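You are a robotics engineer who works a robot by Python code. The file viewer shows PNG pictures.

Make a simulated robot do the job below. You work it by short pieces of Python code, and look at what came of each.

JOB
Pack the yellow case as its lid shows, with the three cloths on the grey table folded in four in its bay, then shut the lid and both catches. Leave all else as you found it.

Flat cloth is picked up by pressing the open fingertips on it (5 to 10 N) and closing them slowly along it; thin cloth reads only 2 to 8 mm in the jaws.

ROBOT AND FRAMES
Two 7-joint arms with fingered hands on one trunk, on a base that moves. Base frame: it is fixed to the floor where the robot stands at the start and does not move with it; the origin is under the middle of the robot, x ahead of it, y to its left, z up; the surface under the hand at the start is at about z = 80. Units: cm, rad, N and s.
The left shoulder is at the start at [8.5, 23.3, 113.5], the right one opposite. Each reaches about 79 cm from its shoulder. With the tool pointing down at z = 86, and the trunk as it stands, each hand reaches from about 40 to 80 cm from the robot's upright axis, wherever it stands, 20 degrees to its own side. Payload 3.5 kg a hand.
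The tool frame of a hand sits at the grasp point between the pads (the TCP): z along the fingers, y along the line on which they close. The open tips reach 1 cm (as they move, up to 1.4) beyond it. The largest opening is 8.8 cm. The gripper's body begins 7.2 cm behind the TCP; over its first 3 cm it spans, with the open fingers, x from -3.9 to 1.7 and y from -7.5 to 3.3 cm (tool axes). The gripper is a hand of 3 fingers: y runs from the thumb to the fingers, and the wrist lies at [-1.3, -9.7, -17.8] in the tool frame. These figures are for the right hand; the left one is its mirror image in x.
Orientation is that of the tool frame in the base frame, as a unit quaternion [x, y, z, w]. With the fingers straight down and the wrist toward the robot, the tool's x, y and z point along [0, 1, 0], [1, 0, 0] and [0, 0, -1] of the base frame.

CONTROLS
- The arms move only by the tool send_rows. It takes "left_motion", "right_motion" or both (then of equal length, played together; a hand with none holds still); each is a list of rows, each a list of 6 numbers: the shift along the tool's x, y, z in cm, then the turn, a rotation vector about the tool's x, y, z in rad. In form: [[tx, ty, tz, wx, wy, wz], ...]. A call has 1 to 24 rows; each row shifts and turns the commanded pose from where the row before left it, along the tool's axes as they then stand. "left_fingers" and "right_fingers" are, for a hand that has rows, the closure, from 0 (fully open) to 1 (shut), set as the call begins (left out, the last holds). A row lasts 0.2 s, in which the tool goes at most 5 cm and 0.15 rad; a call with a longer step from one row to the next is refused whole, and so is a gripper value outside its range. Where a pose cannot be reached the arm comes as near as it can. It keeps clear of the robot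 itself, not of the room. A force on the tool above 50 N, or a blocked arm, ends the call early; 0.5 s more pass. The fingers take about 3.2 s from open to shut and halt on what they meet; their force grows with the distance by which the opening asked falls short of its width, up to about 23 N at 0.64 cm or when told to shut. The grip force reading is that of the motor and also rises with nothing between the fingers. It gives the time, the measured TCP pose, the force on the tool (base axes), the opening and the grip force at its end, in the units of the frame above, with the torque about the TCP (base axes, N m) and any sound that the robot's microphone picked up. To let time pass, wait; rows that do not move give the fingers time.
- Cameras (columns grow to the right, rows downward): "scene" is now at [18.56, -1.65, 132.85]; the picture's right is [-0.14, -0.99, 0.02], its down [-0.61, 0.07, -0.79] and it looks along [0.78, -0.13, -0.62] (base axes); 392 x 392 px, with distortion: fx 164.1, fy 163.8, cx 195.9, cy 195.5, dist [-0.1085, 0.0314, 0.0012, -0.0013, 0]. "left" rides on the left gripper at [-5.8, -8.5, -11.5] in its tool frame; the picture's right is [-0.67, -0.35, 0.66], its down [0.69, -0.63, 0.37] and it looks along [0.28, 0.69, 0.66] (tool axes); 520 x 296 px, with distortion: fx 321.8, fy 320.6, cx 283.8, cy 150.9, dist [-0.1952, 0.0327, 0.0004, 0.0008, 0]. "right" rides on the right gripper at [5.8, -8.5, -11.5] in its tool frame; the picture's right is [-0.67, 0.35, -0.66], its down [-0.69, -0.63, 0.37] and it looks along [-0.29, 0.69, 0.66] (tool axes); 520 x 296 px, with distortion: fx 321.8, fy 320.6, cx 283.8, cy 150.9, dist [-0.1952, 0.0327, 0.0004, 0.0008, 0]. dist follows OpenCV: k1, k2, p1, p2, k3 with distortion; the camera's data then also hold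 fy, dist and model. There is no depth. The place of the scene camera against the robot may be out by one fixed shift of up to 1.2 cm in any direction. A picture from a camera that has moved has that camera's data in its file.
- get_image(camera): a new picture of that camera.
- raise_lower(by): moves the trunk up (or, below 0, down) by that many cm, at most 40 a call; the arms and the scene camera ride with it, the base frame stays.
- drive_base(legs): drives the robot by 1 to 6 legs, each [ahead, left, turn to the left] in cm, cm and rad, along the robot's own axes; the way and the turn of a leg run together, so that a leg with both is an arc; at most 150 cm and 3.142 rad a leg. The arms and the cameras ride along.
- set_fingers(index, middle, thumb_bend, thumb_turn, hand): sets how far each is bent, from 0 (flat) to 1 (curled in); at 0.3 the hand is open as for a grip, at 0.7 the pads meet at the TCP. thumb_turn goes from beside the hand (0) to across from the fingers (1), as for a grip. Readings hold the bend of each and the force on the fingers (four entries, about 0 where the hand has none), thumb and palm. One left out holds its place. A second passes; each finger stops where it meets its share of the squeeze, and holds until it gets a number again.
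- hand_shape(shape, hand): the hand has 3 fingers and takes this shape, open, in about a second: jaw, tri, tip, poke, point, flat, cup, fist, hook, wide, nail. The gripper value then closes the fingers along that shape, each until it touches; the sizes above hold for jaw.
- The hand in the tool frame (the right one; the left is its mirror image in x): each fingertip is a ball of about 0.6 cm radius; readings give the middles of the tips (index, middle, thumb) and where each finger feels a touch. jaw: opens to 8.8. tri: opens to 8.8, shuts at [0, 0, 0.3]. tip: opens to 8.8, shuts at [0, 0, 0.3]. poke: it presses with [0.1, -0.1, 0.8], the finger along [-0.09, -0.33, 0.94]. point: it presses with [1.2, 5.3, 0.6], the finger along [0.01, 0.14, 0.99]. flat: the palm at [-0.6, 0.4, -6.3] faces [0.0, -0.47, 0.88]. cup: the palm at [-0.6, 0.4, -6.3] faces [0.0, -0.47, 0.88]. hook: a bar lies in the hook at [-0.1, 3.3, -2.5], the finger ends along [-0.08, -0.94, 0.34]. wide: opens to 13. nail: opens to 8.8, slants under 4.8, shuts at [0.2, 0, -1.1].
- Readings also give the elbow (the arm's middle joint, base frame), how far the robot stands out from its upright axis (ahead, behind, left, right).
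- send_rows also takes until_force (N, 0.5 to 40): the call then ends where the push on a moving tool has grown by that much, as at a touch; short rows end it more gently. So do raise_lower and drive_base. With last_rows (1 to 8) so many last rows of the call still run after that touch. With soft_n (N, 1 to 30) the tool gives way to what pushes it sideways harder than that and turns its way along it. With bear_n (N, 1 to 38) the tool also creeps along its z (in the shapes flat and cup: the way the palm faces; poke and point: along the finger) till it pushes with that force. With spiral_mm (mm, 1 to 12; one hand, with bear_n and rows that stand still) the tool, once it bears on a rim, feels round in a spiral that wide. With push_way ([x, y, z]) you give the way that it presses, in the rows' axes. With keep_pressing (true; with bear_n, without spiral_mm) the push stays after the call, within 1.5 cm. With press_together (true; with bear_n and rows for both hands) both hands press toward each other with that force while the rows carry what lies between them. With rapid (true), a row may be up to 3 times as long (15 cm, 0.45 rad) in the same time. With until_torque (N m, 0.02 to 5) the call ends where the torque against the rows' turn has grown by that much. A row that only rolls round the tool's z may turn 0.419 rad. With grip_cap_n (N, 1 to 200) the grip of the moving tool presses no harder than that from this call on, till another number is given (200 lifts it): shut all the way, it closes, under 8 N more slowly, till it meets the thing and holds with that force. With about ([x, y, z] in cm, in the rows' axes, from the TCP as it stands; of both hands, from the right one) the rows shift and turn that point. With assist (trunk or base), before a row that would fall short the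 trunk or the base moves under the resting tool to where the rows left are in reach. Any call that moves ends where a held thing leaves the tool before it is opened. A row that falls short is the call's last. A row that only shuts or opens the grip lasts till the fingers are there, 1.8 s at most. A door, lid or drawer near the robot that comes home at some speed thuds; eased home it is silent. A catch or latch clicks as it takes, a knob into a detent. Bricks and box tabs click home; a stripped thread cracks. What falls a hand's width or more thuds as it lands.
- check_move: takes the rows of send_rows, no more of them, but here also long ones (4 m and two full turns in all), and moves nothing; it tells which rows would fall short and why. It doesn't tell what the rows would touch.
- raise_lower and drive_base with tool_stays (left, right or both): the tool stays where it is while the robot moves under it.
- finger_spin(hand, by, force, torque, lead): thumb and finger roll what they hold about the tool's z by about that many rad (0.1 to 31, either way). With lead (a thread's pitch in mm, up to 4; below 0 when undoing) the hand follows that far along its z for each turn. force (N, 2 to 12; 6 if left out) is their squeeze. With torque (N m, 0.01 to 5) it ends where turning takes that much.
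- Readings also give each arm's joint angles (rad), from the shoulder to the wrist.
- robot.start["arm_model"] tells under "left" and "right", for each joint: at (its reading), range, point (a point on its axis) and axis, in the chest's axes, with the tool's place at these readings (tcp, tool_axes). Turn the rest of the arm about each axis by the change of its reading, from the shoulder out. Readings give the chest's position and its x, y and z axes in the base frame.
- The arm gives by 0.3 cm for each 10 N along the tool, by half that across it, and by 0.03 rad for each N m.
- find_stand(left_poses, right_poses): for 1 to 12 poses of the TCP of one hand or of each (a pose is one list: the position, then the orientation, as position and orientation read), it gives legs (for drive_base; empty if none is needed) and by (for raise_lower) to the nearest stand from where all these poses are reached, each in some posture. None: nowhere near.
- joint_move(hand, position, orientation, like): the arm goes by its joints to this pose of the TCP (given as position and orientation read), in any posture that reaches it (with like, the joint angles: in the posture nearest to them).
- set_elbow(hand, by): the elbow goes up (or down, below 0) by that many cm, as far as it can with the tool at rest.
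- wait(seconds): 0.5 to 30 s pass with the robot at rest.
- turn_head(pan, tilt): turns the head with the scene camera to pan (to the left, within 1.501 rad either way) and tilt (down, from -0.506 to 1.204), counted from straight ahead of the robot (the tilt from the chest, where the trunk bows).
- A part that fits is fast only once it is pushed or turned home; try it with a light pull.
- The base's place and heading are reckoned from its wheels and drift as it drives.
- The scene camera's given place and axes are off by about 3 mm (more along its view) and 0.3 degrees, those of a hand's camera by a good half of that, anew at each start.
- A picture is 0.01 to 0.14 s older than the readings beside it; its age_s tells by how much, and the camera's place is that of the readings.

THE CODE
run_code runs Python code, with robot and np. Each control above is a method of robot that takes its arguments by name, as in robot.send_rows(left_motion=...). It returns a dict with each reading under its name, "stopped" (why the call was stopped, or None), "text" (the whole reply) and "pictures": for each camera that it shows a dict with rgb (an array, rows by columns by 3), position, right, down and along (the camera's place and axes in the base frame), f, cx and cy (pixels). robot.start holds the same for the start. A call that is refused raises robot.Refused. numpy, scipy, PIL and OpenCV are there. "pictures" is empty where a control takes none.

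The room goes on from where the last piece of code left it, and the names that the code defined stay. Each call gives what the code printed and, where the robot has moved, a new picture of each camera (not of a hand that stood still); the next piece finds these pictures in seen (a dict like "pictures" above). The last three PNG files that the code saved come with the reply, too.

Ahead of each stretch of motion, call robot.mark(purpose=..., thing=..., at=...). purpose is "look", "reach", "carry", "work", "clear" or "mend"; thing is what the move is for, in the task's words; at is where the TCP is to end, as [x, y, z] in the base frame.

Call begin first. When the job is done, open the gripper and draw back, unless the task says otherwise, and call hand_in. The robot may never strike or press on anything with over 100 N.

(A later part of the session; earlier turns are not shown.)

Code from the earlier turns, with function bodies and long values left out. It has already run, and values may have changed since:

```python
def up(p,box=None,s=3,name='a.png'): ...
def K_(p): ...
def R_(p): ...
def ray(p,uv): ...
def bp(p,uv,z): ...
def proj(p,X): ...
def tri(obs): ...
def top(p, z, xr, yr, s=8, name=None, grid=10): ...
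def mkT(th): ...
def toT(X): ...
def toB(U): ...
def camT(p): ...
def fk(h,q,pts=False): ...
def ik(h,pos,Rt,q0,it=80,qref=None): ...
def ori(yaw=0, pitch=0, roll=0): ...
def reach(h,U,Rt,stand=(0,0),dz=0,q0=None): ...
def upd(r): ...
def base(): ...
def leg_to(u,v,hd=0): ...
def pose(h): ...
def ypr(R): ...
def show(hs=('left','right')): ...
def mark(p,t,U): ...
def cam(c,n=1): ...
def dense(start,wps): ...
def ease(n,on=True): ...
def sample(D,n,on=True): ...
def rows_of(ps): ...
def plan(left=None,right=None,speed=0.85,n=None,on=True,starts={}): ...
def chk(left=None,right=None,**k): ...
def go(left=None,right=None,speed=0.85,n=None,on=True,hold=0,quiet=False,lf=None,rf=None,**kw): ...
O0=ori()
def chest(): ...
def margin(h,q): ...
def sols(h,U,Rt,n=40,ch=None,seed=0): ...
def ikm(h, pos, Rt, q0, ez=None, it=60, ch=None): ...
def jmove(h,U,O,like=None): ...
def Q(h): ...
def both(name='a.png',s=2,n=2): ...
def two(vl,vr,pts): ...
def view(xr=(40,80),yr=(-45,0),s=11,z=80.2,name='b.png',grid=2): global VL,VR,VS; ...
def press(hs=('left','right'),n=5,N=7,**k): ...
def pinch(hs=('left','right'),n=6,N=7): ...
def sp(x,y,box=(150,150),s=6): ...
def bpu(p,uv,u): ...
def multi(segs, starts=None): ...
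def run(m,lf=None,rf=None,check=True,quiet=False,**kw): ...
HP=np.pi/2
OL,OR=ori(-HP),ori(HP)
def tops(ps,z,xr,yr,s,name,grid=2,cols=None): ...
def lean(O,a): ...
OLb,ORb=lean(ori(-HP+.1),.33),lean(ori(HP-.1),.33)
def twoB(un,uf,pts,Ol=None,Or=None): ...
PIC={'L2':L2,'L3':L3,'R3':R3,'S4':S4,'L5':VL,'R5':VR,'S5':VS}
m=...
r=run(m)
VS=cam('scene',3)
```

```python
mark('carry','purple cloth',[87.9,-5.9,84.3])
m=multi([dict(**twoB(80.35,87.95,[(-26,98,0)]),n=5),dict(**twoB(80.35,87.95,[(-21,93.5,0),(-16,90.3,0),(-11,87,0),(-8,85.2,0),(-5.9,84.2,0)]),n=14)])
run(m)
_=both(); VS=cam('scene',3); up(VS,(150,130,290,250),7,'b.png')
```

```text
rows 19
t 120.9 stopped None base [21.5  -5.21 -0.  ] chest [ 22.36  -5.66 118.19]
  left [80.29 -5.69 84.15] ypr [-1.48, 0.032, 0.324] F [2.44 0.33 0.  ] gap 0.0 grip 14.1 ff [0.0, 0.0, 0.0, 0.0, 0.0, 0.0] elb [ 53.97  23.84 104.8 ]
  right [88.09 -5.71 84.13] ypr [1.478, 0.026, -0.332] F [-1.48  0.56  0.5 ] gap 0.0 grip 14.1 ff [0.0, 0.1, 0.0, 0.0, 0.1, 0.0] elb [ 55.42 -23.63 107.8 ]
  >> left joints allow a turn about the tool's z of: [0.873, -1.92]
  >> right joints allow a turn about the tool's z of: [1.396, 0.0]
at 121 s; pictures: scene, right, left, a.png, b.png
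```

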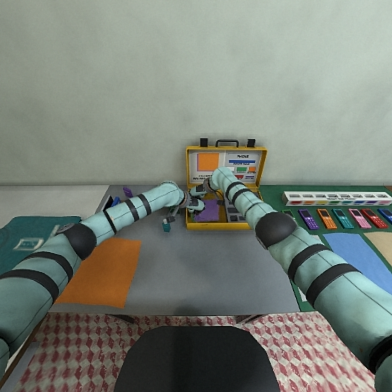

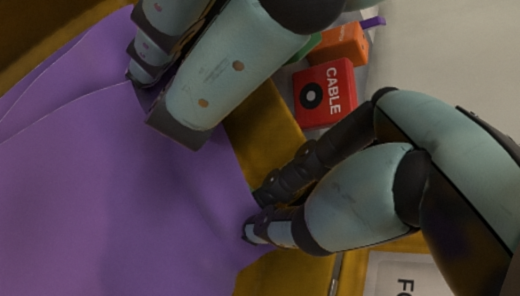

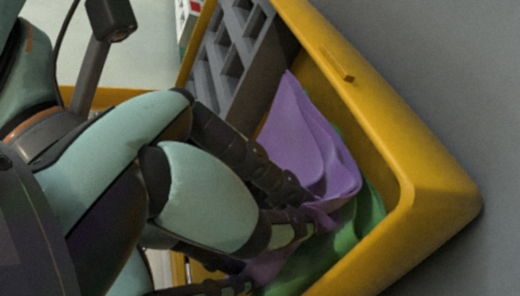

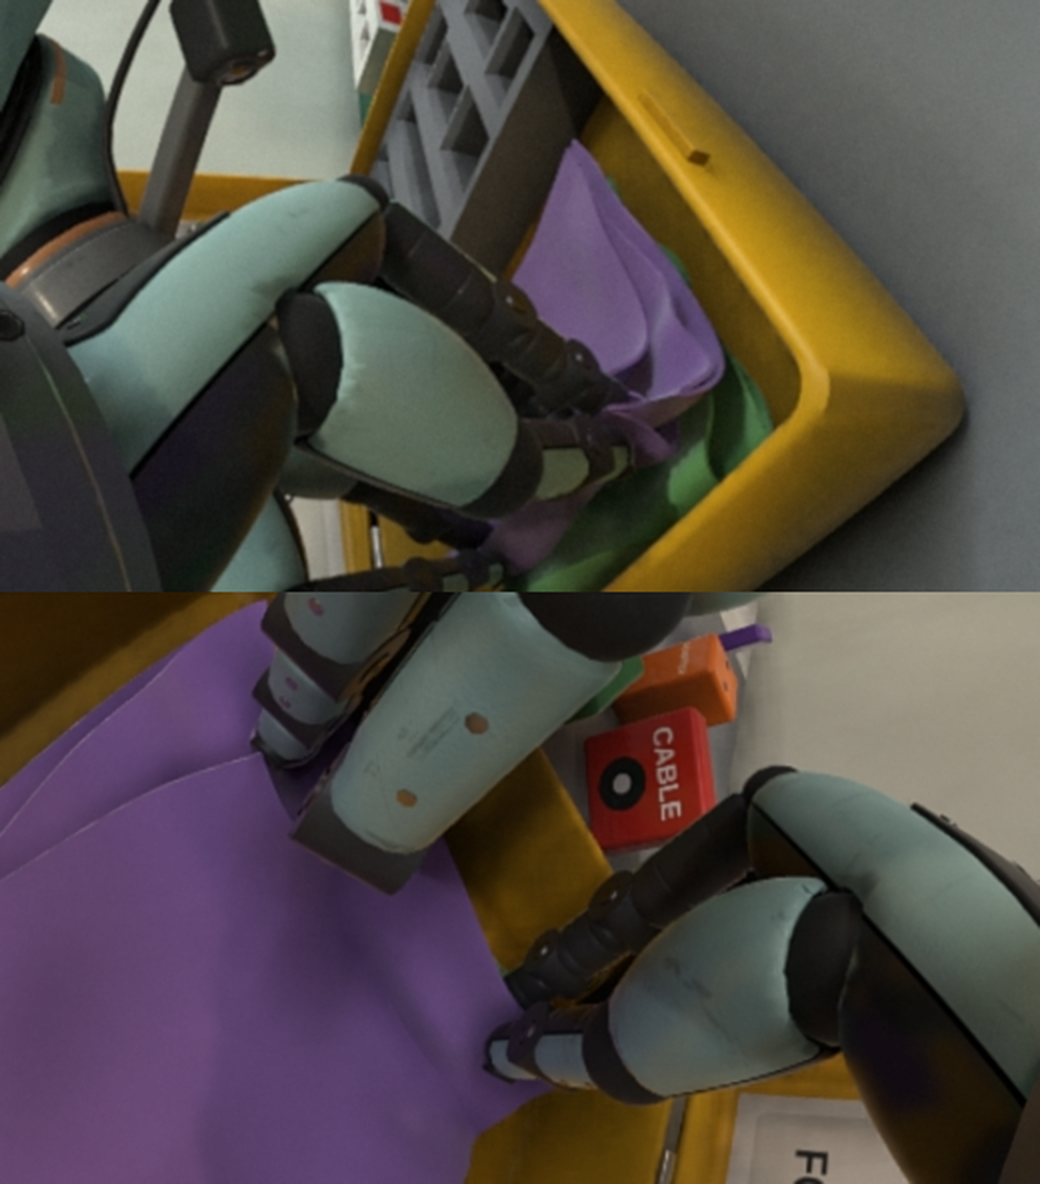

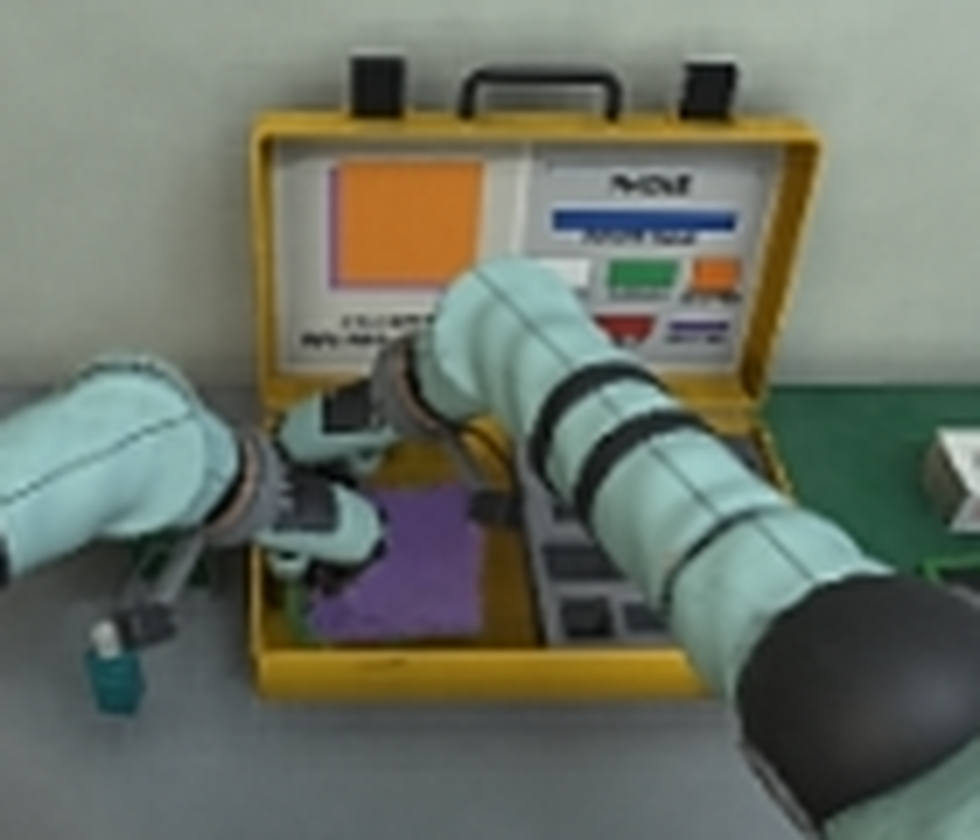

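```python
mark('clear','purple cloth',[72,4,98])
m=multi([dict(left=[([80.3,-5.9,84.6],None)],right=[([87.9,-5.9,84.6],None)],n=5,on=False),
         dict(left=[([79.5,-5,91],OLb),([75,9,97],ori(-.9,0)),([71,24,97],ori(-.2))],right=[([87,-7,91],ORb),([78,-4,97],ori(.9,0)),([71,3,97],ori(.2))])])
run(m,lf=0.7,rf=0.7)
_=both(); view(xr=(70,98),yr=(-24,4),s=17,z=81.5,grid=2)
PIC.update(L7=VL,R7=VR,S7=VS)
```

```text
rows 20
t 126.1 stopped None base [21.5  -5.21 -0.  ] chest [ 22.22  -5.56 118.25]
  left [70.91 23.85 97.02] ypr [-0.2, 0.008, -0.001] F [0.79 0.79 1.  ] gap 2.62 grip 0.0 ff [0.1, 0.0, 0.0, 0.0, 0.0, 0.0] elb [ 39.73  45.72 118.4 ]
  right [70.88  2.76 97.16] ypr [0.201, 0.002, 0.006] F [ 1.01  1.18 -1.3 ] gap 2.81 grip 0.0 ff [0.1, 0.0, 0.0, 0.0, 0.1, 0.1] elb [ 55.11 -27.24 106.  ]
  >> left joints allow a turn about the tool's z of: [2.094, -1.222]
  >> right joints allow a turn about the tool's z of: [0.698, -2.269]
at 126 s; pictures: scene, right, left, a.png, b.png
```

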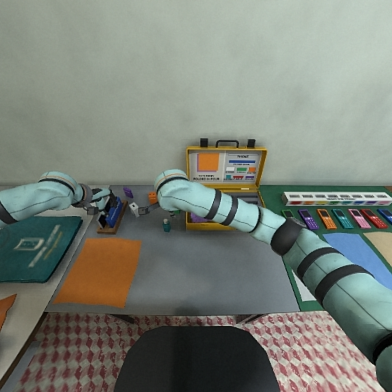

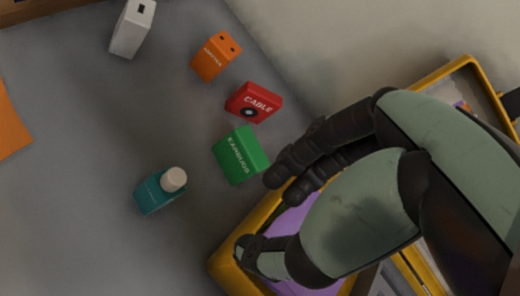

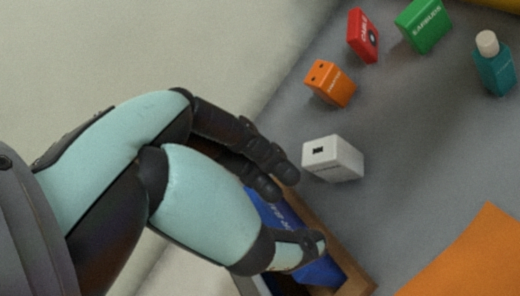

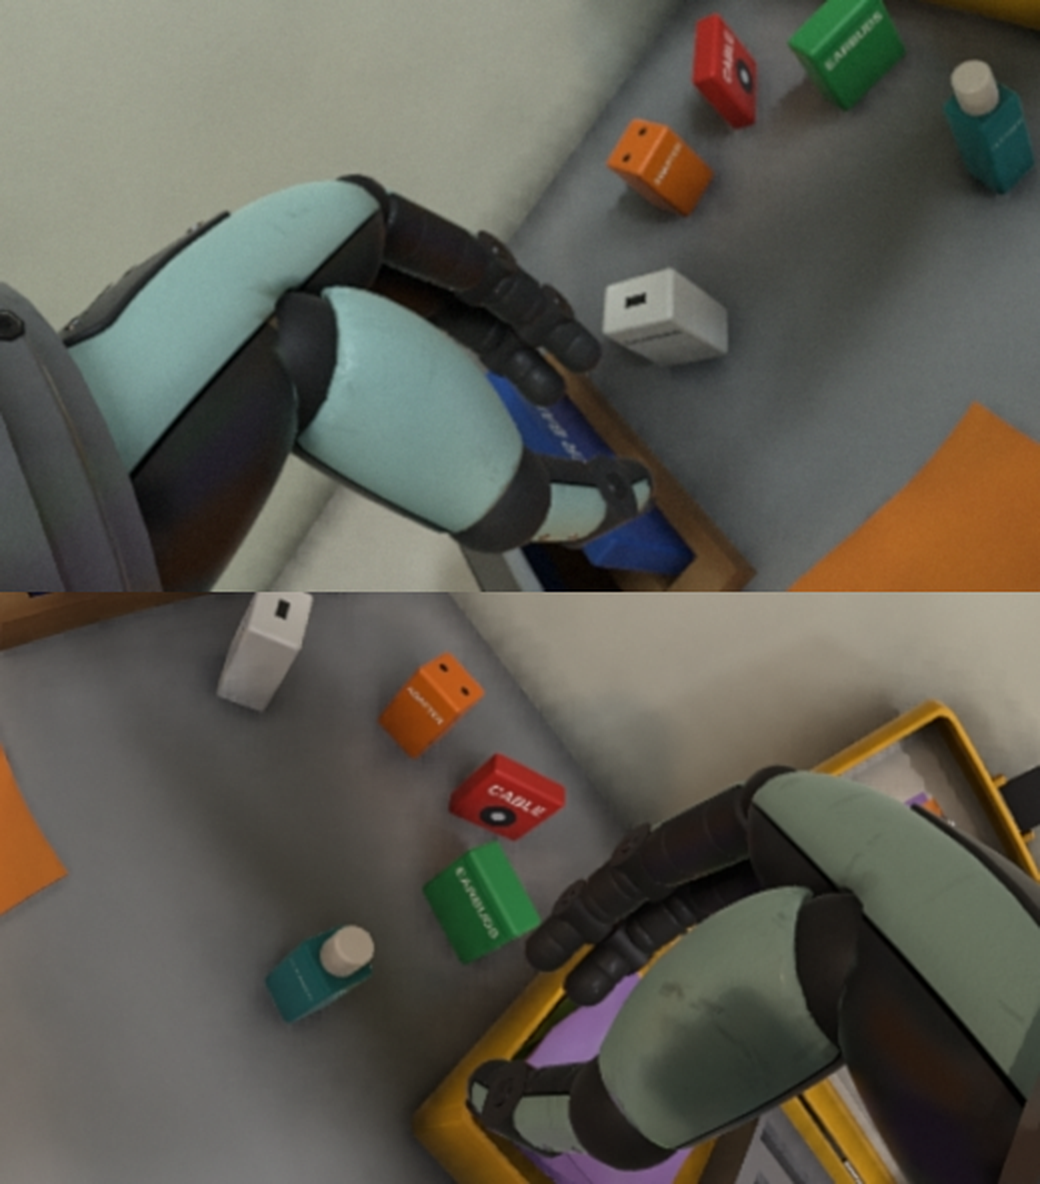

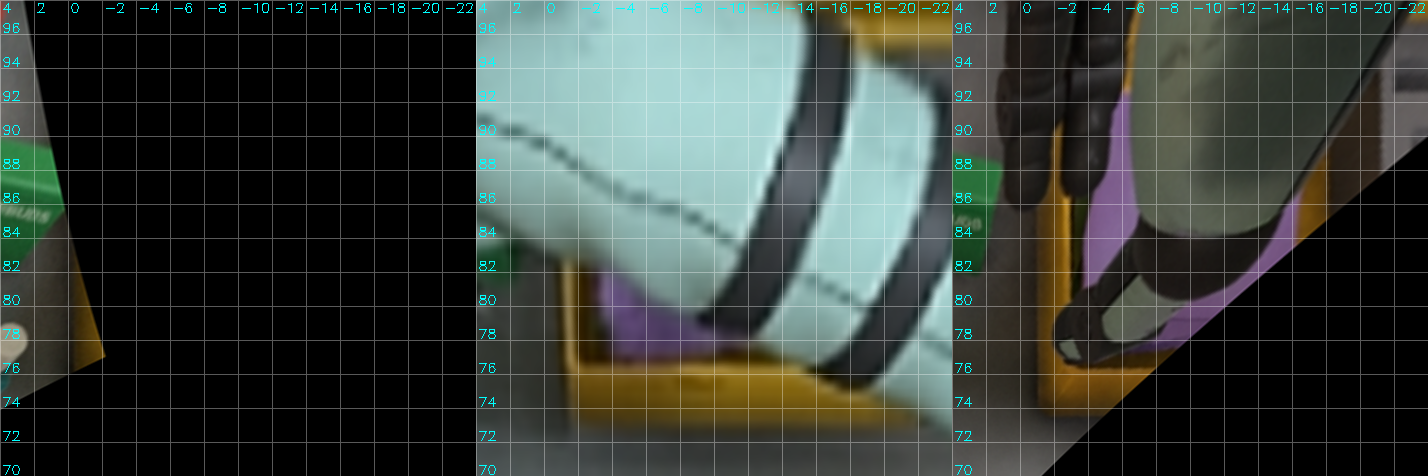

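```python
mark('reach','orange cloth',[62,15.5,97])
upd(robot.drive_base(legs=[[-9,12.5,0]])); show()
view(xr=(42,78),yr=(12,46),s=14,z=80.2,grid=2)
PIC.update(L8=VL,R8=VR,S8=VS)
top(VS,81.5,(70,98),(-24,4),20,'a.png',2);
```

```text
t 127.9 stopped None base [12.75  7.16  0.  ] chest [ 13.03   7.38 118.26]
  left [61.66 36.85 97.02] ypr [-0.2, 0.009, -0.004] F [0.94 0.04 0.6 ] gap 2.62 grip 0.0 ff [0.1, 0.0, 0.0, 0.0, 0.1, 0.0] elb [ 30.61  58.5  118.4 ]
  right [61.64 15.74 97.21] ypr [0.201, 0.004, 0.002] F [-0.59  0.69 -0.6 ] gap 2.81 grip 0.2 ff [0.0, 0.0, 0.1, 0.0, 0.1, 0.1] elb [ 46.08 -14.4  106.  ]
at 128 s; pictures: scene, right, left, b.png, a.png
```

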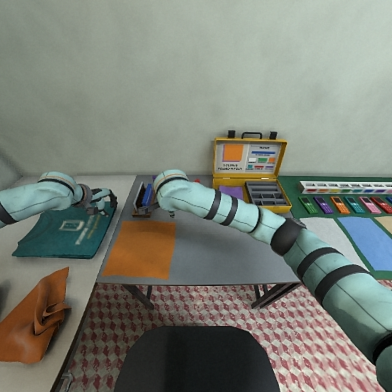

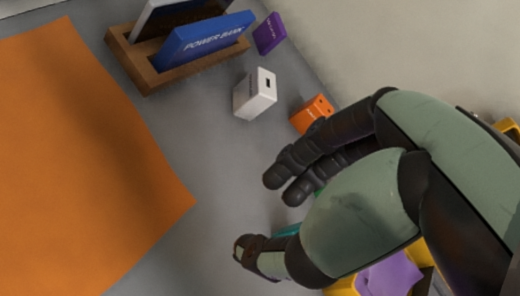

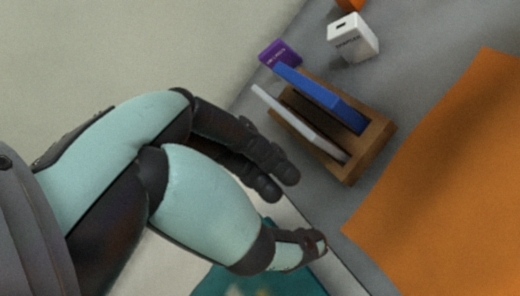

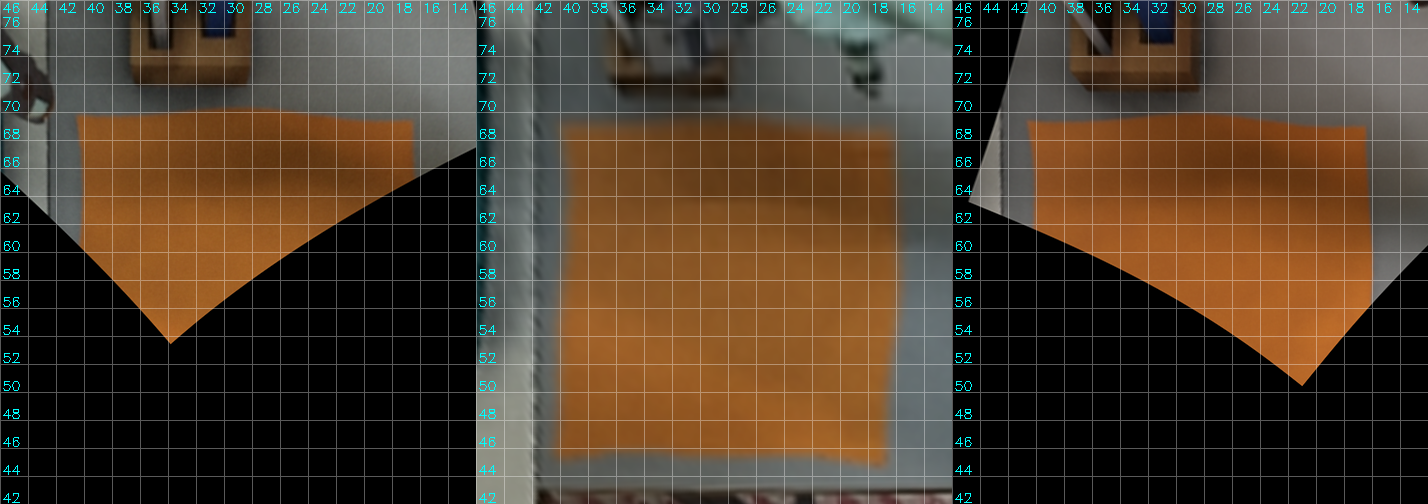

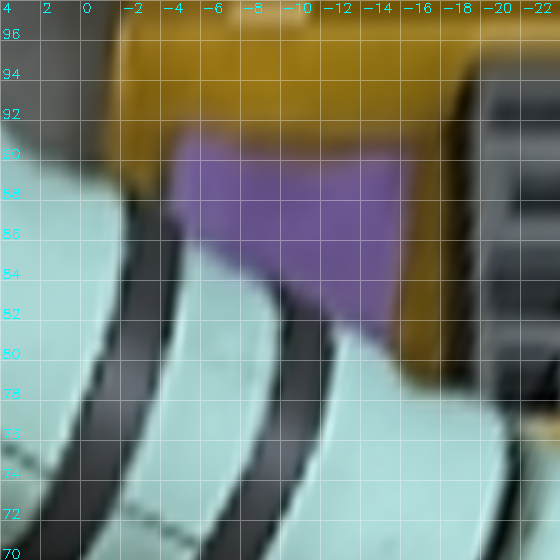

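```python
mark('reach','orange cloth',[57.2,18,81.1])
m=plan(left=[([58.3,38,88],ori(-.05)),([57.6,38.3,83.5],O0),([57.6,38.3,81.5],O0)],right=[([58,17.5,88],ori(.05)),([57.2,18.1,83.5],O0),([57.2,18.1,81.5],O0)],n=8)
r=run(m,lf=0.62,rf=0.62)
if r is not None:
    press(n=4,N=7)
    mark('work','orange cloth',[57.2,18,86])
    r=press(n=6,N=7,left_fingers=1,right_fingers=1,grip_cap_n=14); print(r['left_fingertips'],r['right_fingertips'])
    go(left=[([57.6,38.2,86],O0)],right=[([57.2,18.2,86],O0)],n=5)
_=both()
```

```text
rows 8
t 130.0 stopped None base [12.76  7.15  0.  ] chest [ 13.14   7.21 118.26]
  left [57.68 38.15 81.47] ypr [0.001, -0.002, 0.005] F [0.18 0.97 0.5 ] gap 3.16 grip 0.0 ff [0.0, 0.1, 0.1, 0.0, 0.0, 0.1] elb [ 28.65  58.01 109.8 ]
  right [57.28 17.93 81.51] ypr [0.006, -0.004, 0.0] F [1.3 0.4 0. ] gap 3.35 grip 0.0 ff [0.0, 0.0, 0.1, 0.0, 0.0, 0.0] elb [ 41.69 -11.7   99.8 ]
  >> left joints allow a turn about the tool's z of: [0.524, -1.396]
  >> right joints allow a turn about the tool's z of: [0.524, -2.443]
t 131.3 stopped None base [12.76  7.15  0.  ] chest [ 12.98   7.15 118.27]
  left [57.67 38.15 81.04] ypr [0.001, 0.001, 0.006] F [-0.66  1.49  5.2 ] gap 3.32 grip 0.1 ff [0.0, 0.1, 0.0, 0.0, 0.1, 0.0] elb [ 28.62  57.87 109.4 ]
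  right [57.3  17.92 81.01] ypr [0.006, 0.001, 0.002] F [ 1.11 -0.21  8.6 ] gap 3.4 grip 0.3 ff [0.0, 0.1, 0.0, 0.1, 0.0, 0.1] elb [ 41.56 -11.69  99.59]
  >> left joints allow a turn about the tool's z of: [0.524, -1.396]
  >> right joints allow a turn about the tool's z of: [0.524, -2.443]
t 134.6 stopped None base [12.76  7.15  0.  ] chest [ 12.96   7.15 118.26]
  left [57.65 38.14 81.1 ] ypr [0.001, 0.0, 0.004] F [0.52 0.84 6.3 ] gap 0.0 grip 14.1 ff [0.0, 0.1, 0.1, 0.0, 0.0, 0.0] elb [ 28.62  57.87 109.4 ]
  right [57.2  18.01 81.12] ypr [0.006, -0.004, 0.002] F [-1.14  0.43  6.7 ] gap 0.0 grip 13.7 ff [0.0, 0.0, 0.0, 0.1, 0.0, 0.0] elb [ 41.49 -11.6   99.7 ]
  >> left joints allow a turn about the tool's z of: [0.524, -1.396]
  >> right joints allow a turn about the tool's z of: [0.524, -2.443]
[[-0.53, 0.12, 0.29], [0.77, 0.16, 0.26], [-0.03, -0.9, 0.35]] [[0.44, 0.33, 0.43], [-0.87, 0.32, 0.38], [-0.14, -0.69, 0.41]]
rows 5
t 136.0 stopped None base [12.76  7.15  0.  ] chest [ 13.12   7.21 118.26]
  left [57.63 38.24 85.71] ypr [0.001, -0.003, -0.005] F [0.16 0.83 0.6 ] gap 0.0 grip 14.1 ff [0.1, 0.1, 0.0, 0.0, 0.1, 0.0] elb [ 28.36  58.78 112.6 ]
  right [57.25 18.13 85.73] ypr [-0.001, 0.004, 0.003] F [ 1.47 -0.2  -0.9 ] gap 0.0 grip 14.0 ff [0.0, 0.1, 0.1, 0.0, 0.0, 0.0] elb [ 41.83 -11.37 100.1 ]
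  >> left joints allow a turn about the tool's z of: [0.524, -1.047]
  >> right joints allow a turn about the tool's z of: [0.524, -2.618]
at 136 s; pictures: scene, right, left, a.png
```

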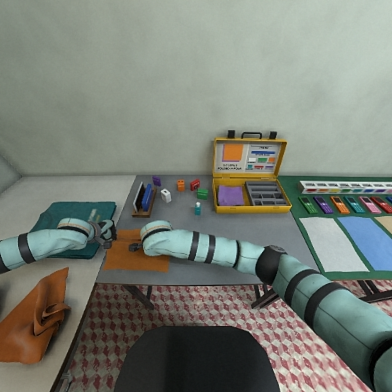

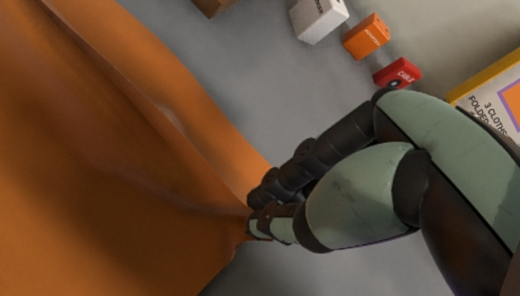

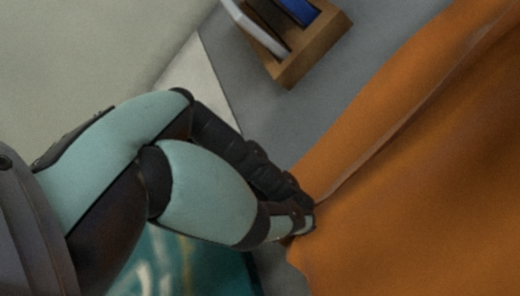

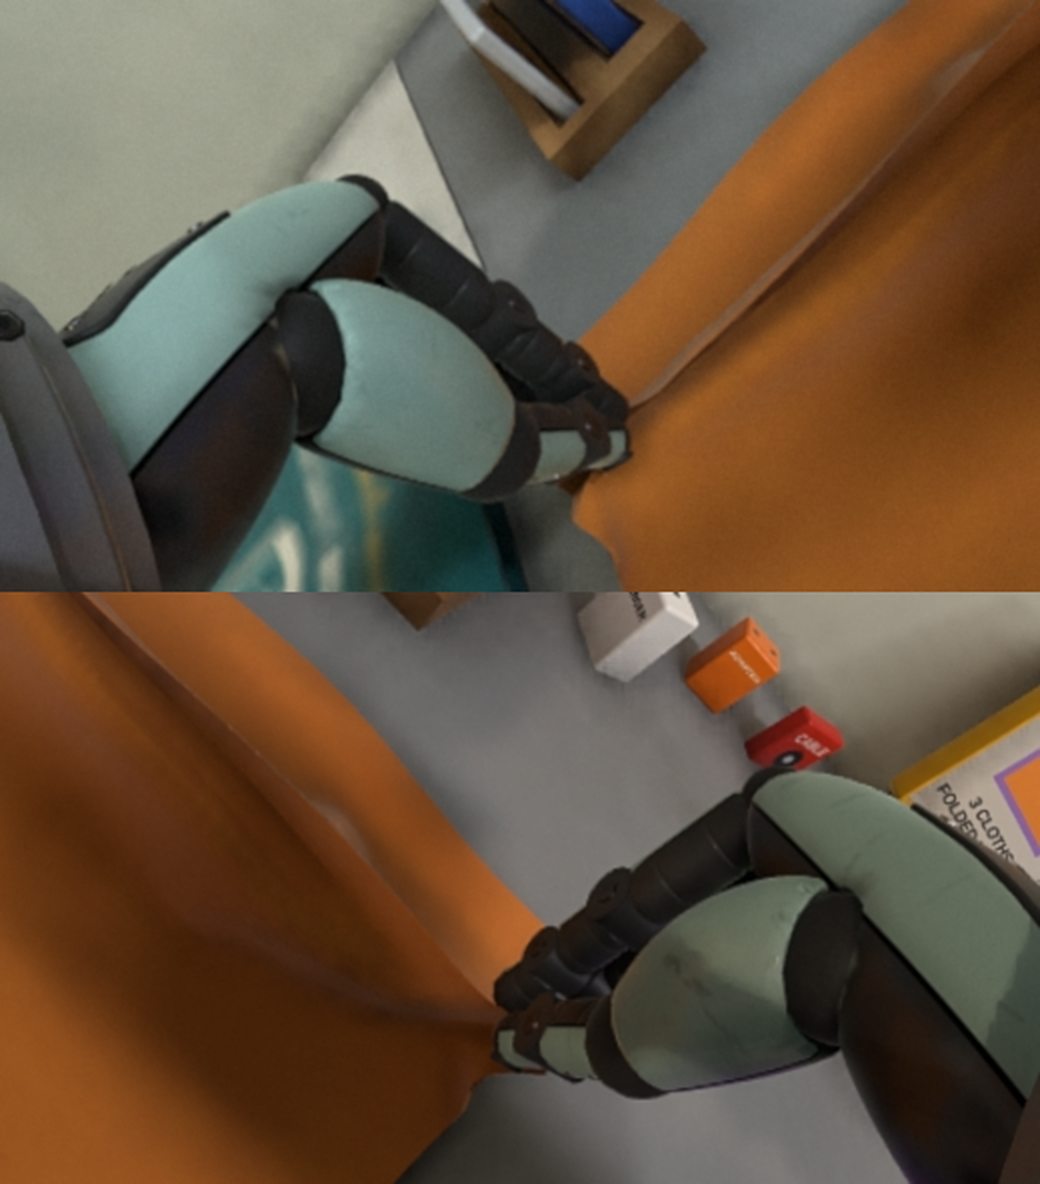

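```python
mark('work','orange cloth',[50,-6.5,95.5])
W=dict(left=[([57.3,37.8,93],ori(0,-.05)),([55.5,32,96.3],ori(0,-.2)),([52,21,96.3],ori(0,-.3)),([50,13.5,95.7],ori(0,-.35))],right=[([57.1,17.8,93],ori(0,-.05)),([55.5,12,96.3],ori(0,-.2)),([52,1,96.3],ori(0,-.3)),([50,-6.5,95.7],ori(0,-.35))])
run(plan(**W,n=15))
_=both(); VS=cam('scene',3); up(VS,(120,150,280,290),6,'b.png')
```

```text
rows 15
t 140.5 stopped None base [12.76  7.15  0.  ] chest [ 13.16   6.98 118.32]
  left [49.92 13.47 95.57] ypr [-0.001, -0.343, 0.004] F [0.73 1.23 0.8 ] gap 0.0 grip 14.5 ff [0.0, 0.0, 0.0, 0.0, 0.1, 0.0] elb [ 45.99  43.46 116.  ]
  right [49.96 -6.48 95.74] ypr [-0.002, -0.354, -0.004] F [0.68 0.95 0.  ] gap 0.0 grip 13.9 ff [0.0, 0.0, 0.1, 0.1, 0.0, 0.0] elb [ 40.52 -34.43 107.8 ]
  >> left joints allow a turn about the tool's z of: [2.443, -1.396]
  >> right joints allow a turn about the tool's z of: [1.571, -2.269]
at 141 s; pictures: scene, right, left, a.png, b.png
```

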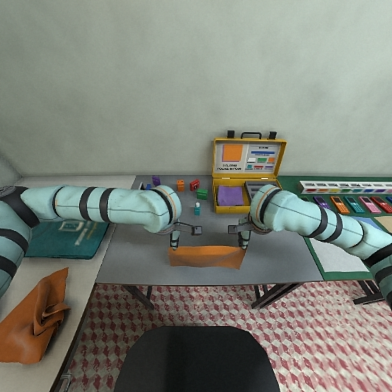

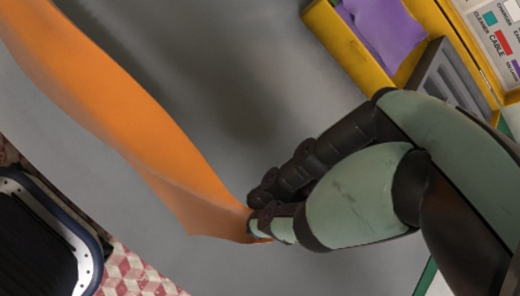

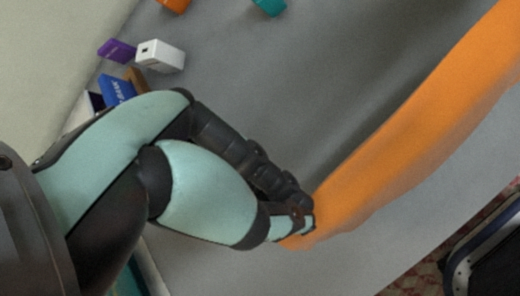

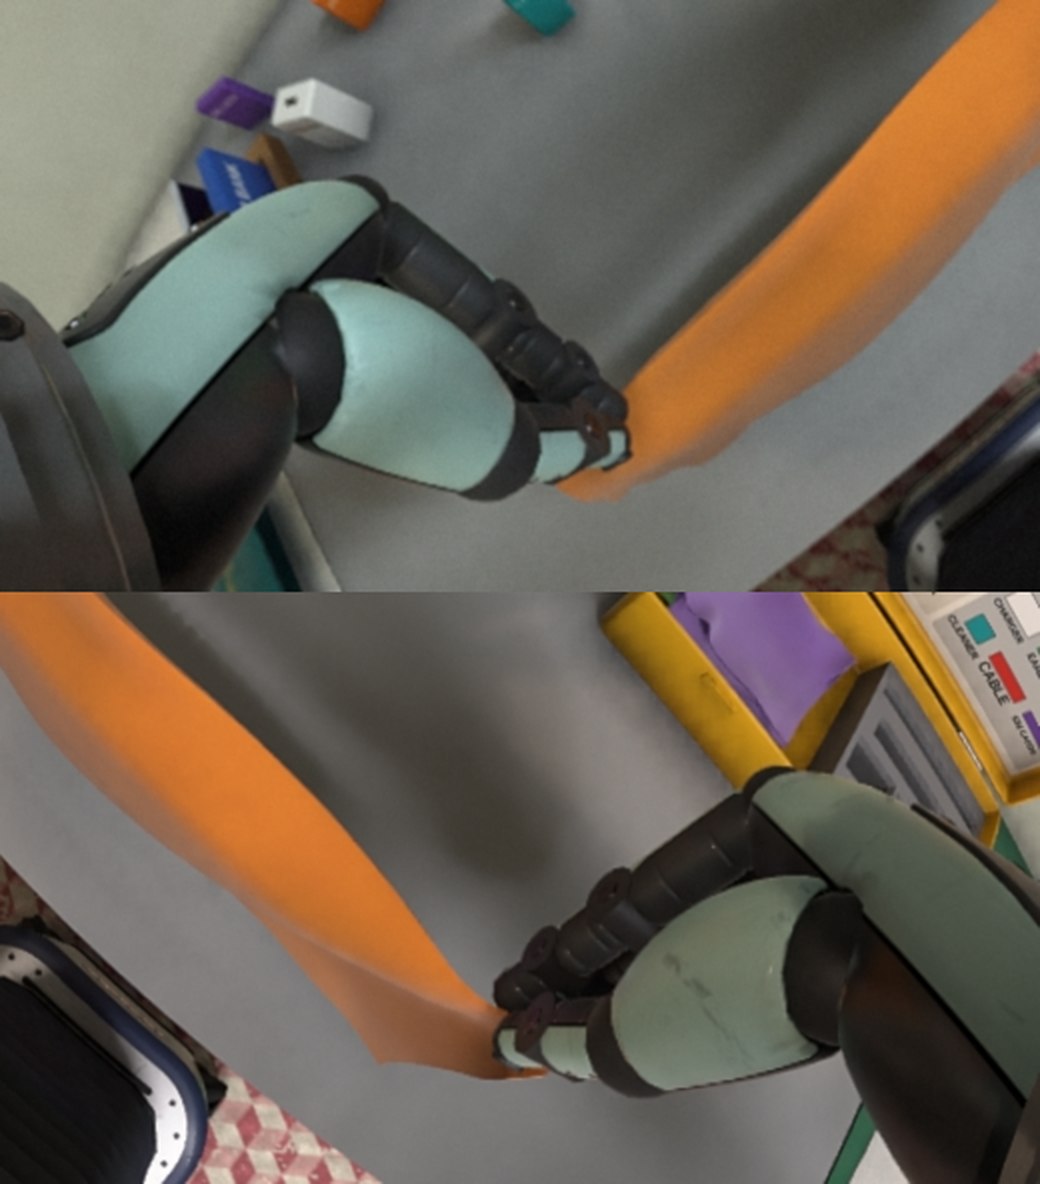

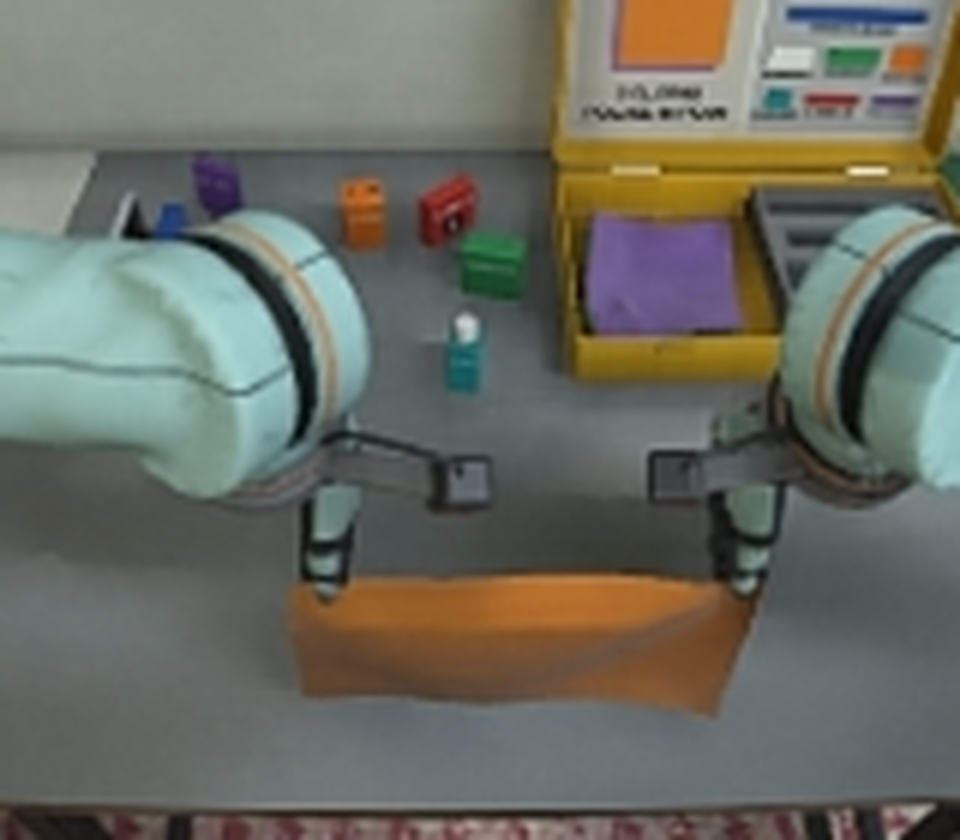

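```python
mark('work','orange cloth',[65.5,-6.5,82])
run(plan(**two(13.5,-6.6,[(53.5,92.3,-.35),(58,88.7,-.4),(62,85.2,-.45),(65.5,81.9,-.5)]),n=13))
_=both(); view(xr=(48,76),yr=(-14,20),s=14,z=80.5,grid=2)
```

```text
rows 13
t 143.8 stopped None base [12.76  7.15  0.  ] chest [ 13.25   6.98 118.25]
  left [65.45 13.54 81.84] ypr [0.001, -0.506, -0.001] F [0.06 1.86 0.5 ] gap 0.0 grip 13.5 ff [0.1, 0.0, 0.1, 0.1, 0.1, 0.1] elb [ 46.14  35.81 107.19]
  right [65.52 -6.57 81.94] ypr [0.0, -0.493, 0.005] F [-0.81  0.3   0.5 ] gap 0.0 grip 13.9 ff [0.0, 0.0, 0.0, 0.0, 0.0, 0.0] elb [ 41.73 -24.52 100.8 ]
  >> left joints allow a turn about the tool's z of: [1.222, -1.047]
  >> right joints allow a turn about the tool's z of: [1.222, -1.396]
at 144 s; pictures: scene, right, left, a.png, b.png
```

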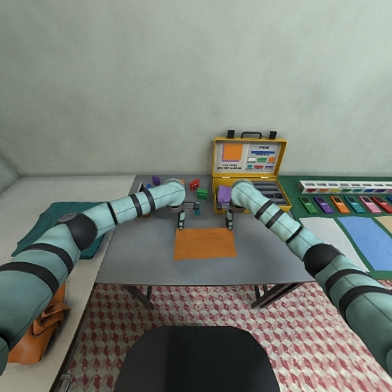

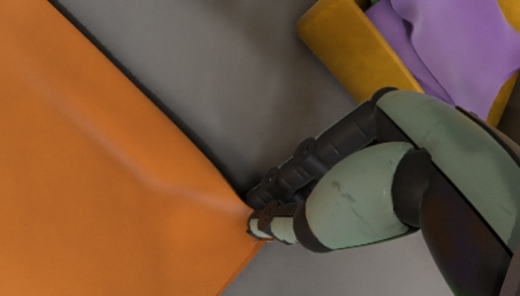

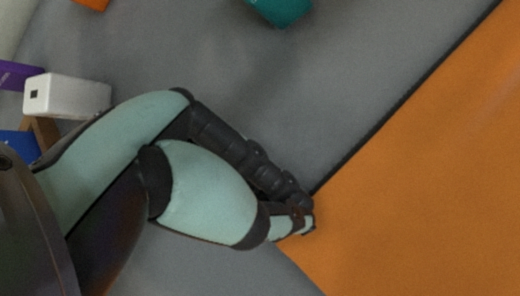

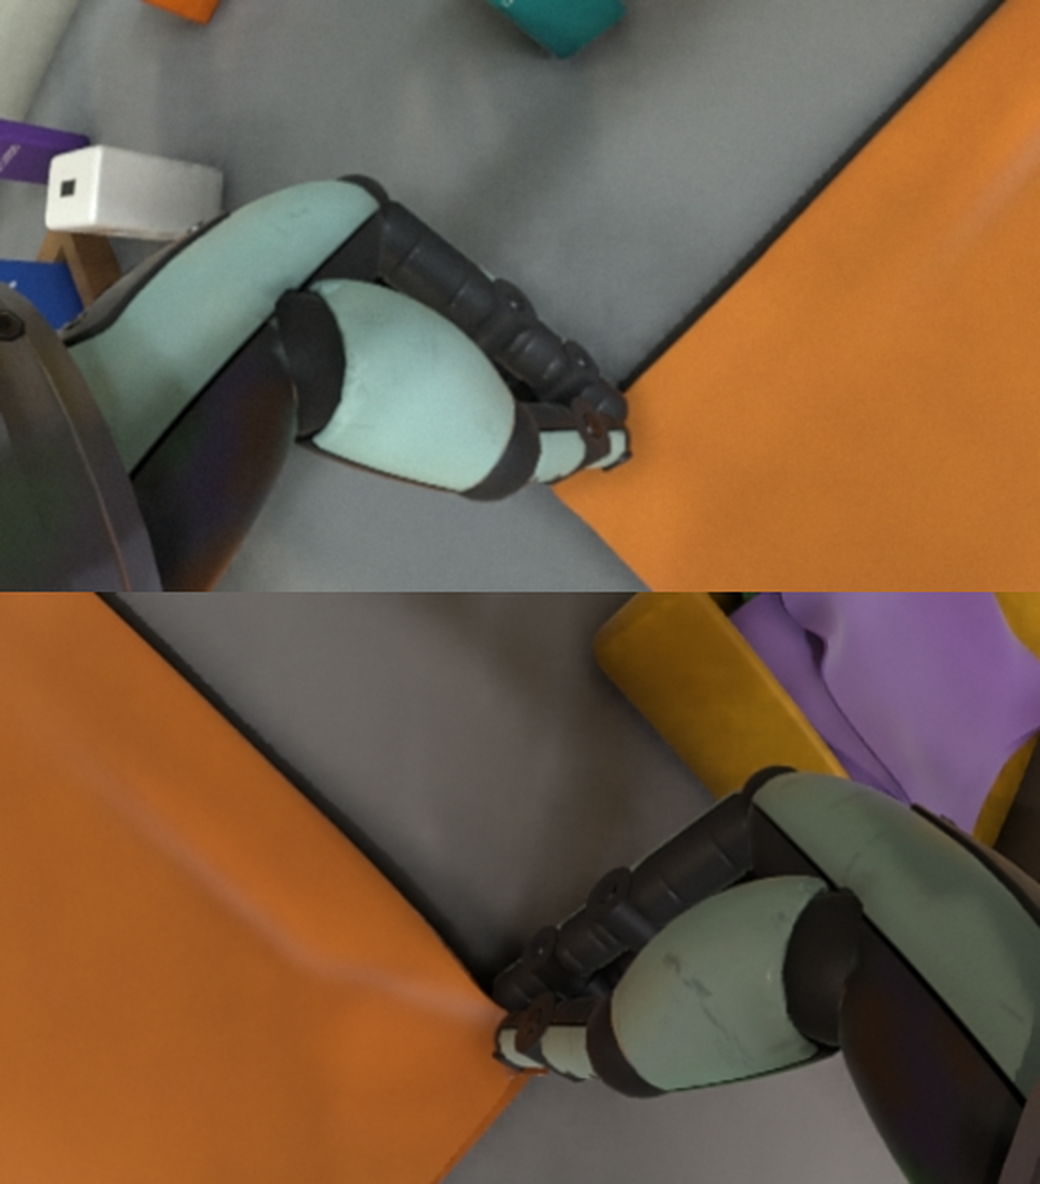

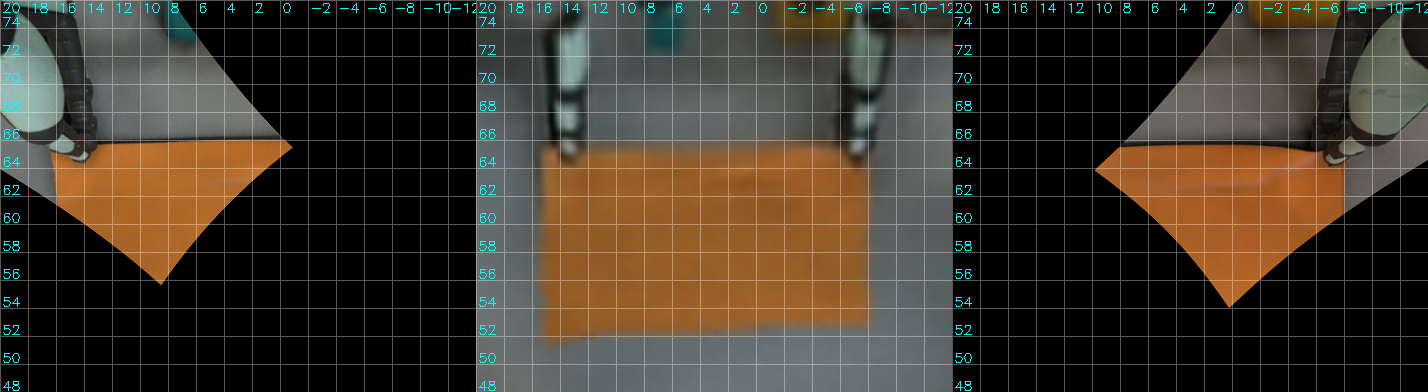

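```python
mark('reach','orange cloth',[64,3.8,84])
m=multi([dict(left=[([65.3,13.5,82.9],None)],right=[([65.3,-6.6,82.9],None)],n=4,on=False),
         dict(left=[([63,13.5,87],ori(-.3,-.35)),([57.5,10,88],ori(-1.2,-.1)),([56,3.8,84],OL)],
              right=[([64.5,-6.6,87],ori(.3,-.35)),([64.2,-2,88],ori(1.2,-.1)),([64.2,3.8,84],OR)])])
run(m,lf=0.64,rf=0.64)
_=both(); view(xr=(48,76),yr=(-14,20),s=14,z=80.5,grid=2)
```

```text
rows 20
t 148.5 stopped None base [12.76  7.15  0.  ] chest [ 13.21   7.   118.31]
  left [56.03  3.78 83.99] ypr [-1.569, 0.002, -0.001] F [0.49 0.7  0.5 ] gap 3.08 grip 0.1 ff [0.0, 0.1, 0.1, 0.1, 0.0, 0.1] elb [ 43.    38.63 102.7 ]
  right [64.26  3.88 83.98] ypr [1.572, 0.002, 0.007] F [ 0.83 -0.16  0.1 ] gap 3.29 grip 0.0 ff [0.1, 0.0, 0.0, 0.1, 0.0, 0.0] elb [ 41.36 -21.5   99.4 ]
  >> left joints allow a turn about the tool's z of: [1.222, -2.094]
  >> right joints allow a turn about the tool's z of: [1.396, -0.873]
at 148 s; pictures: scene, right, left, a.png, b.png
```

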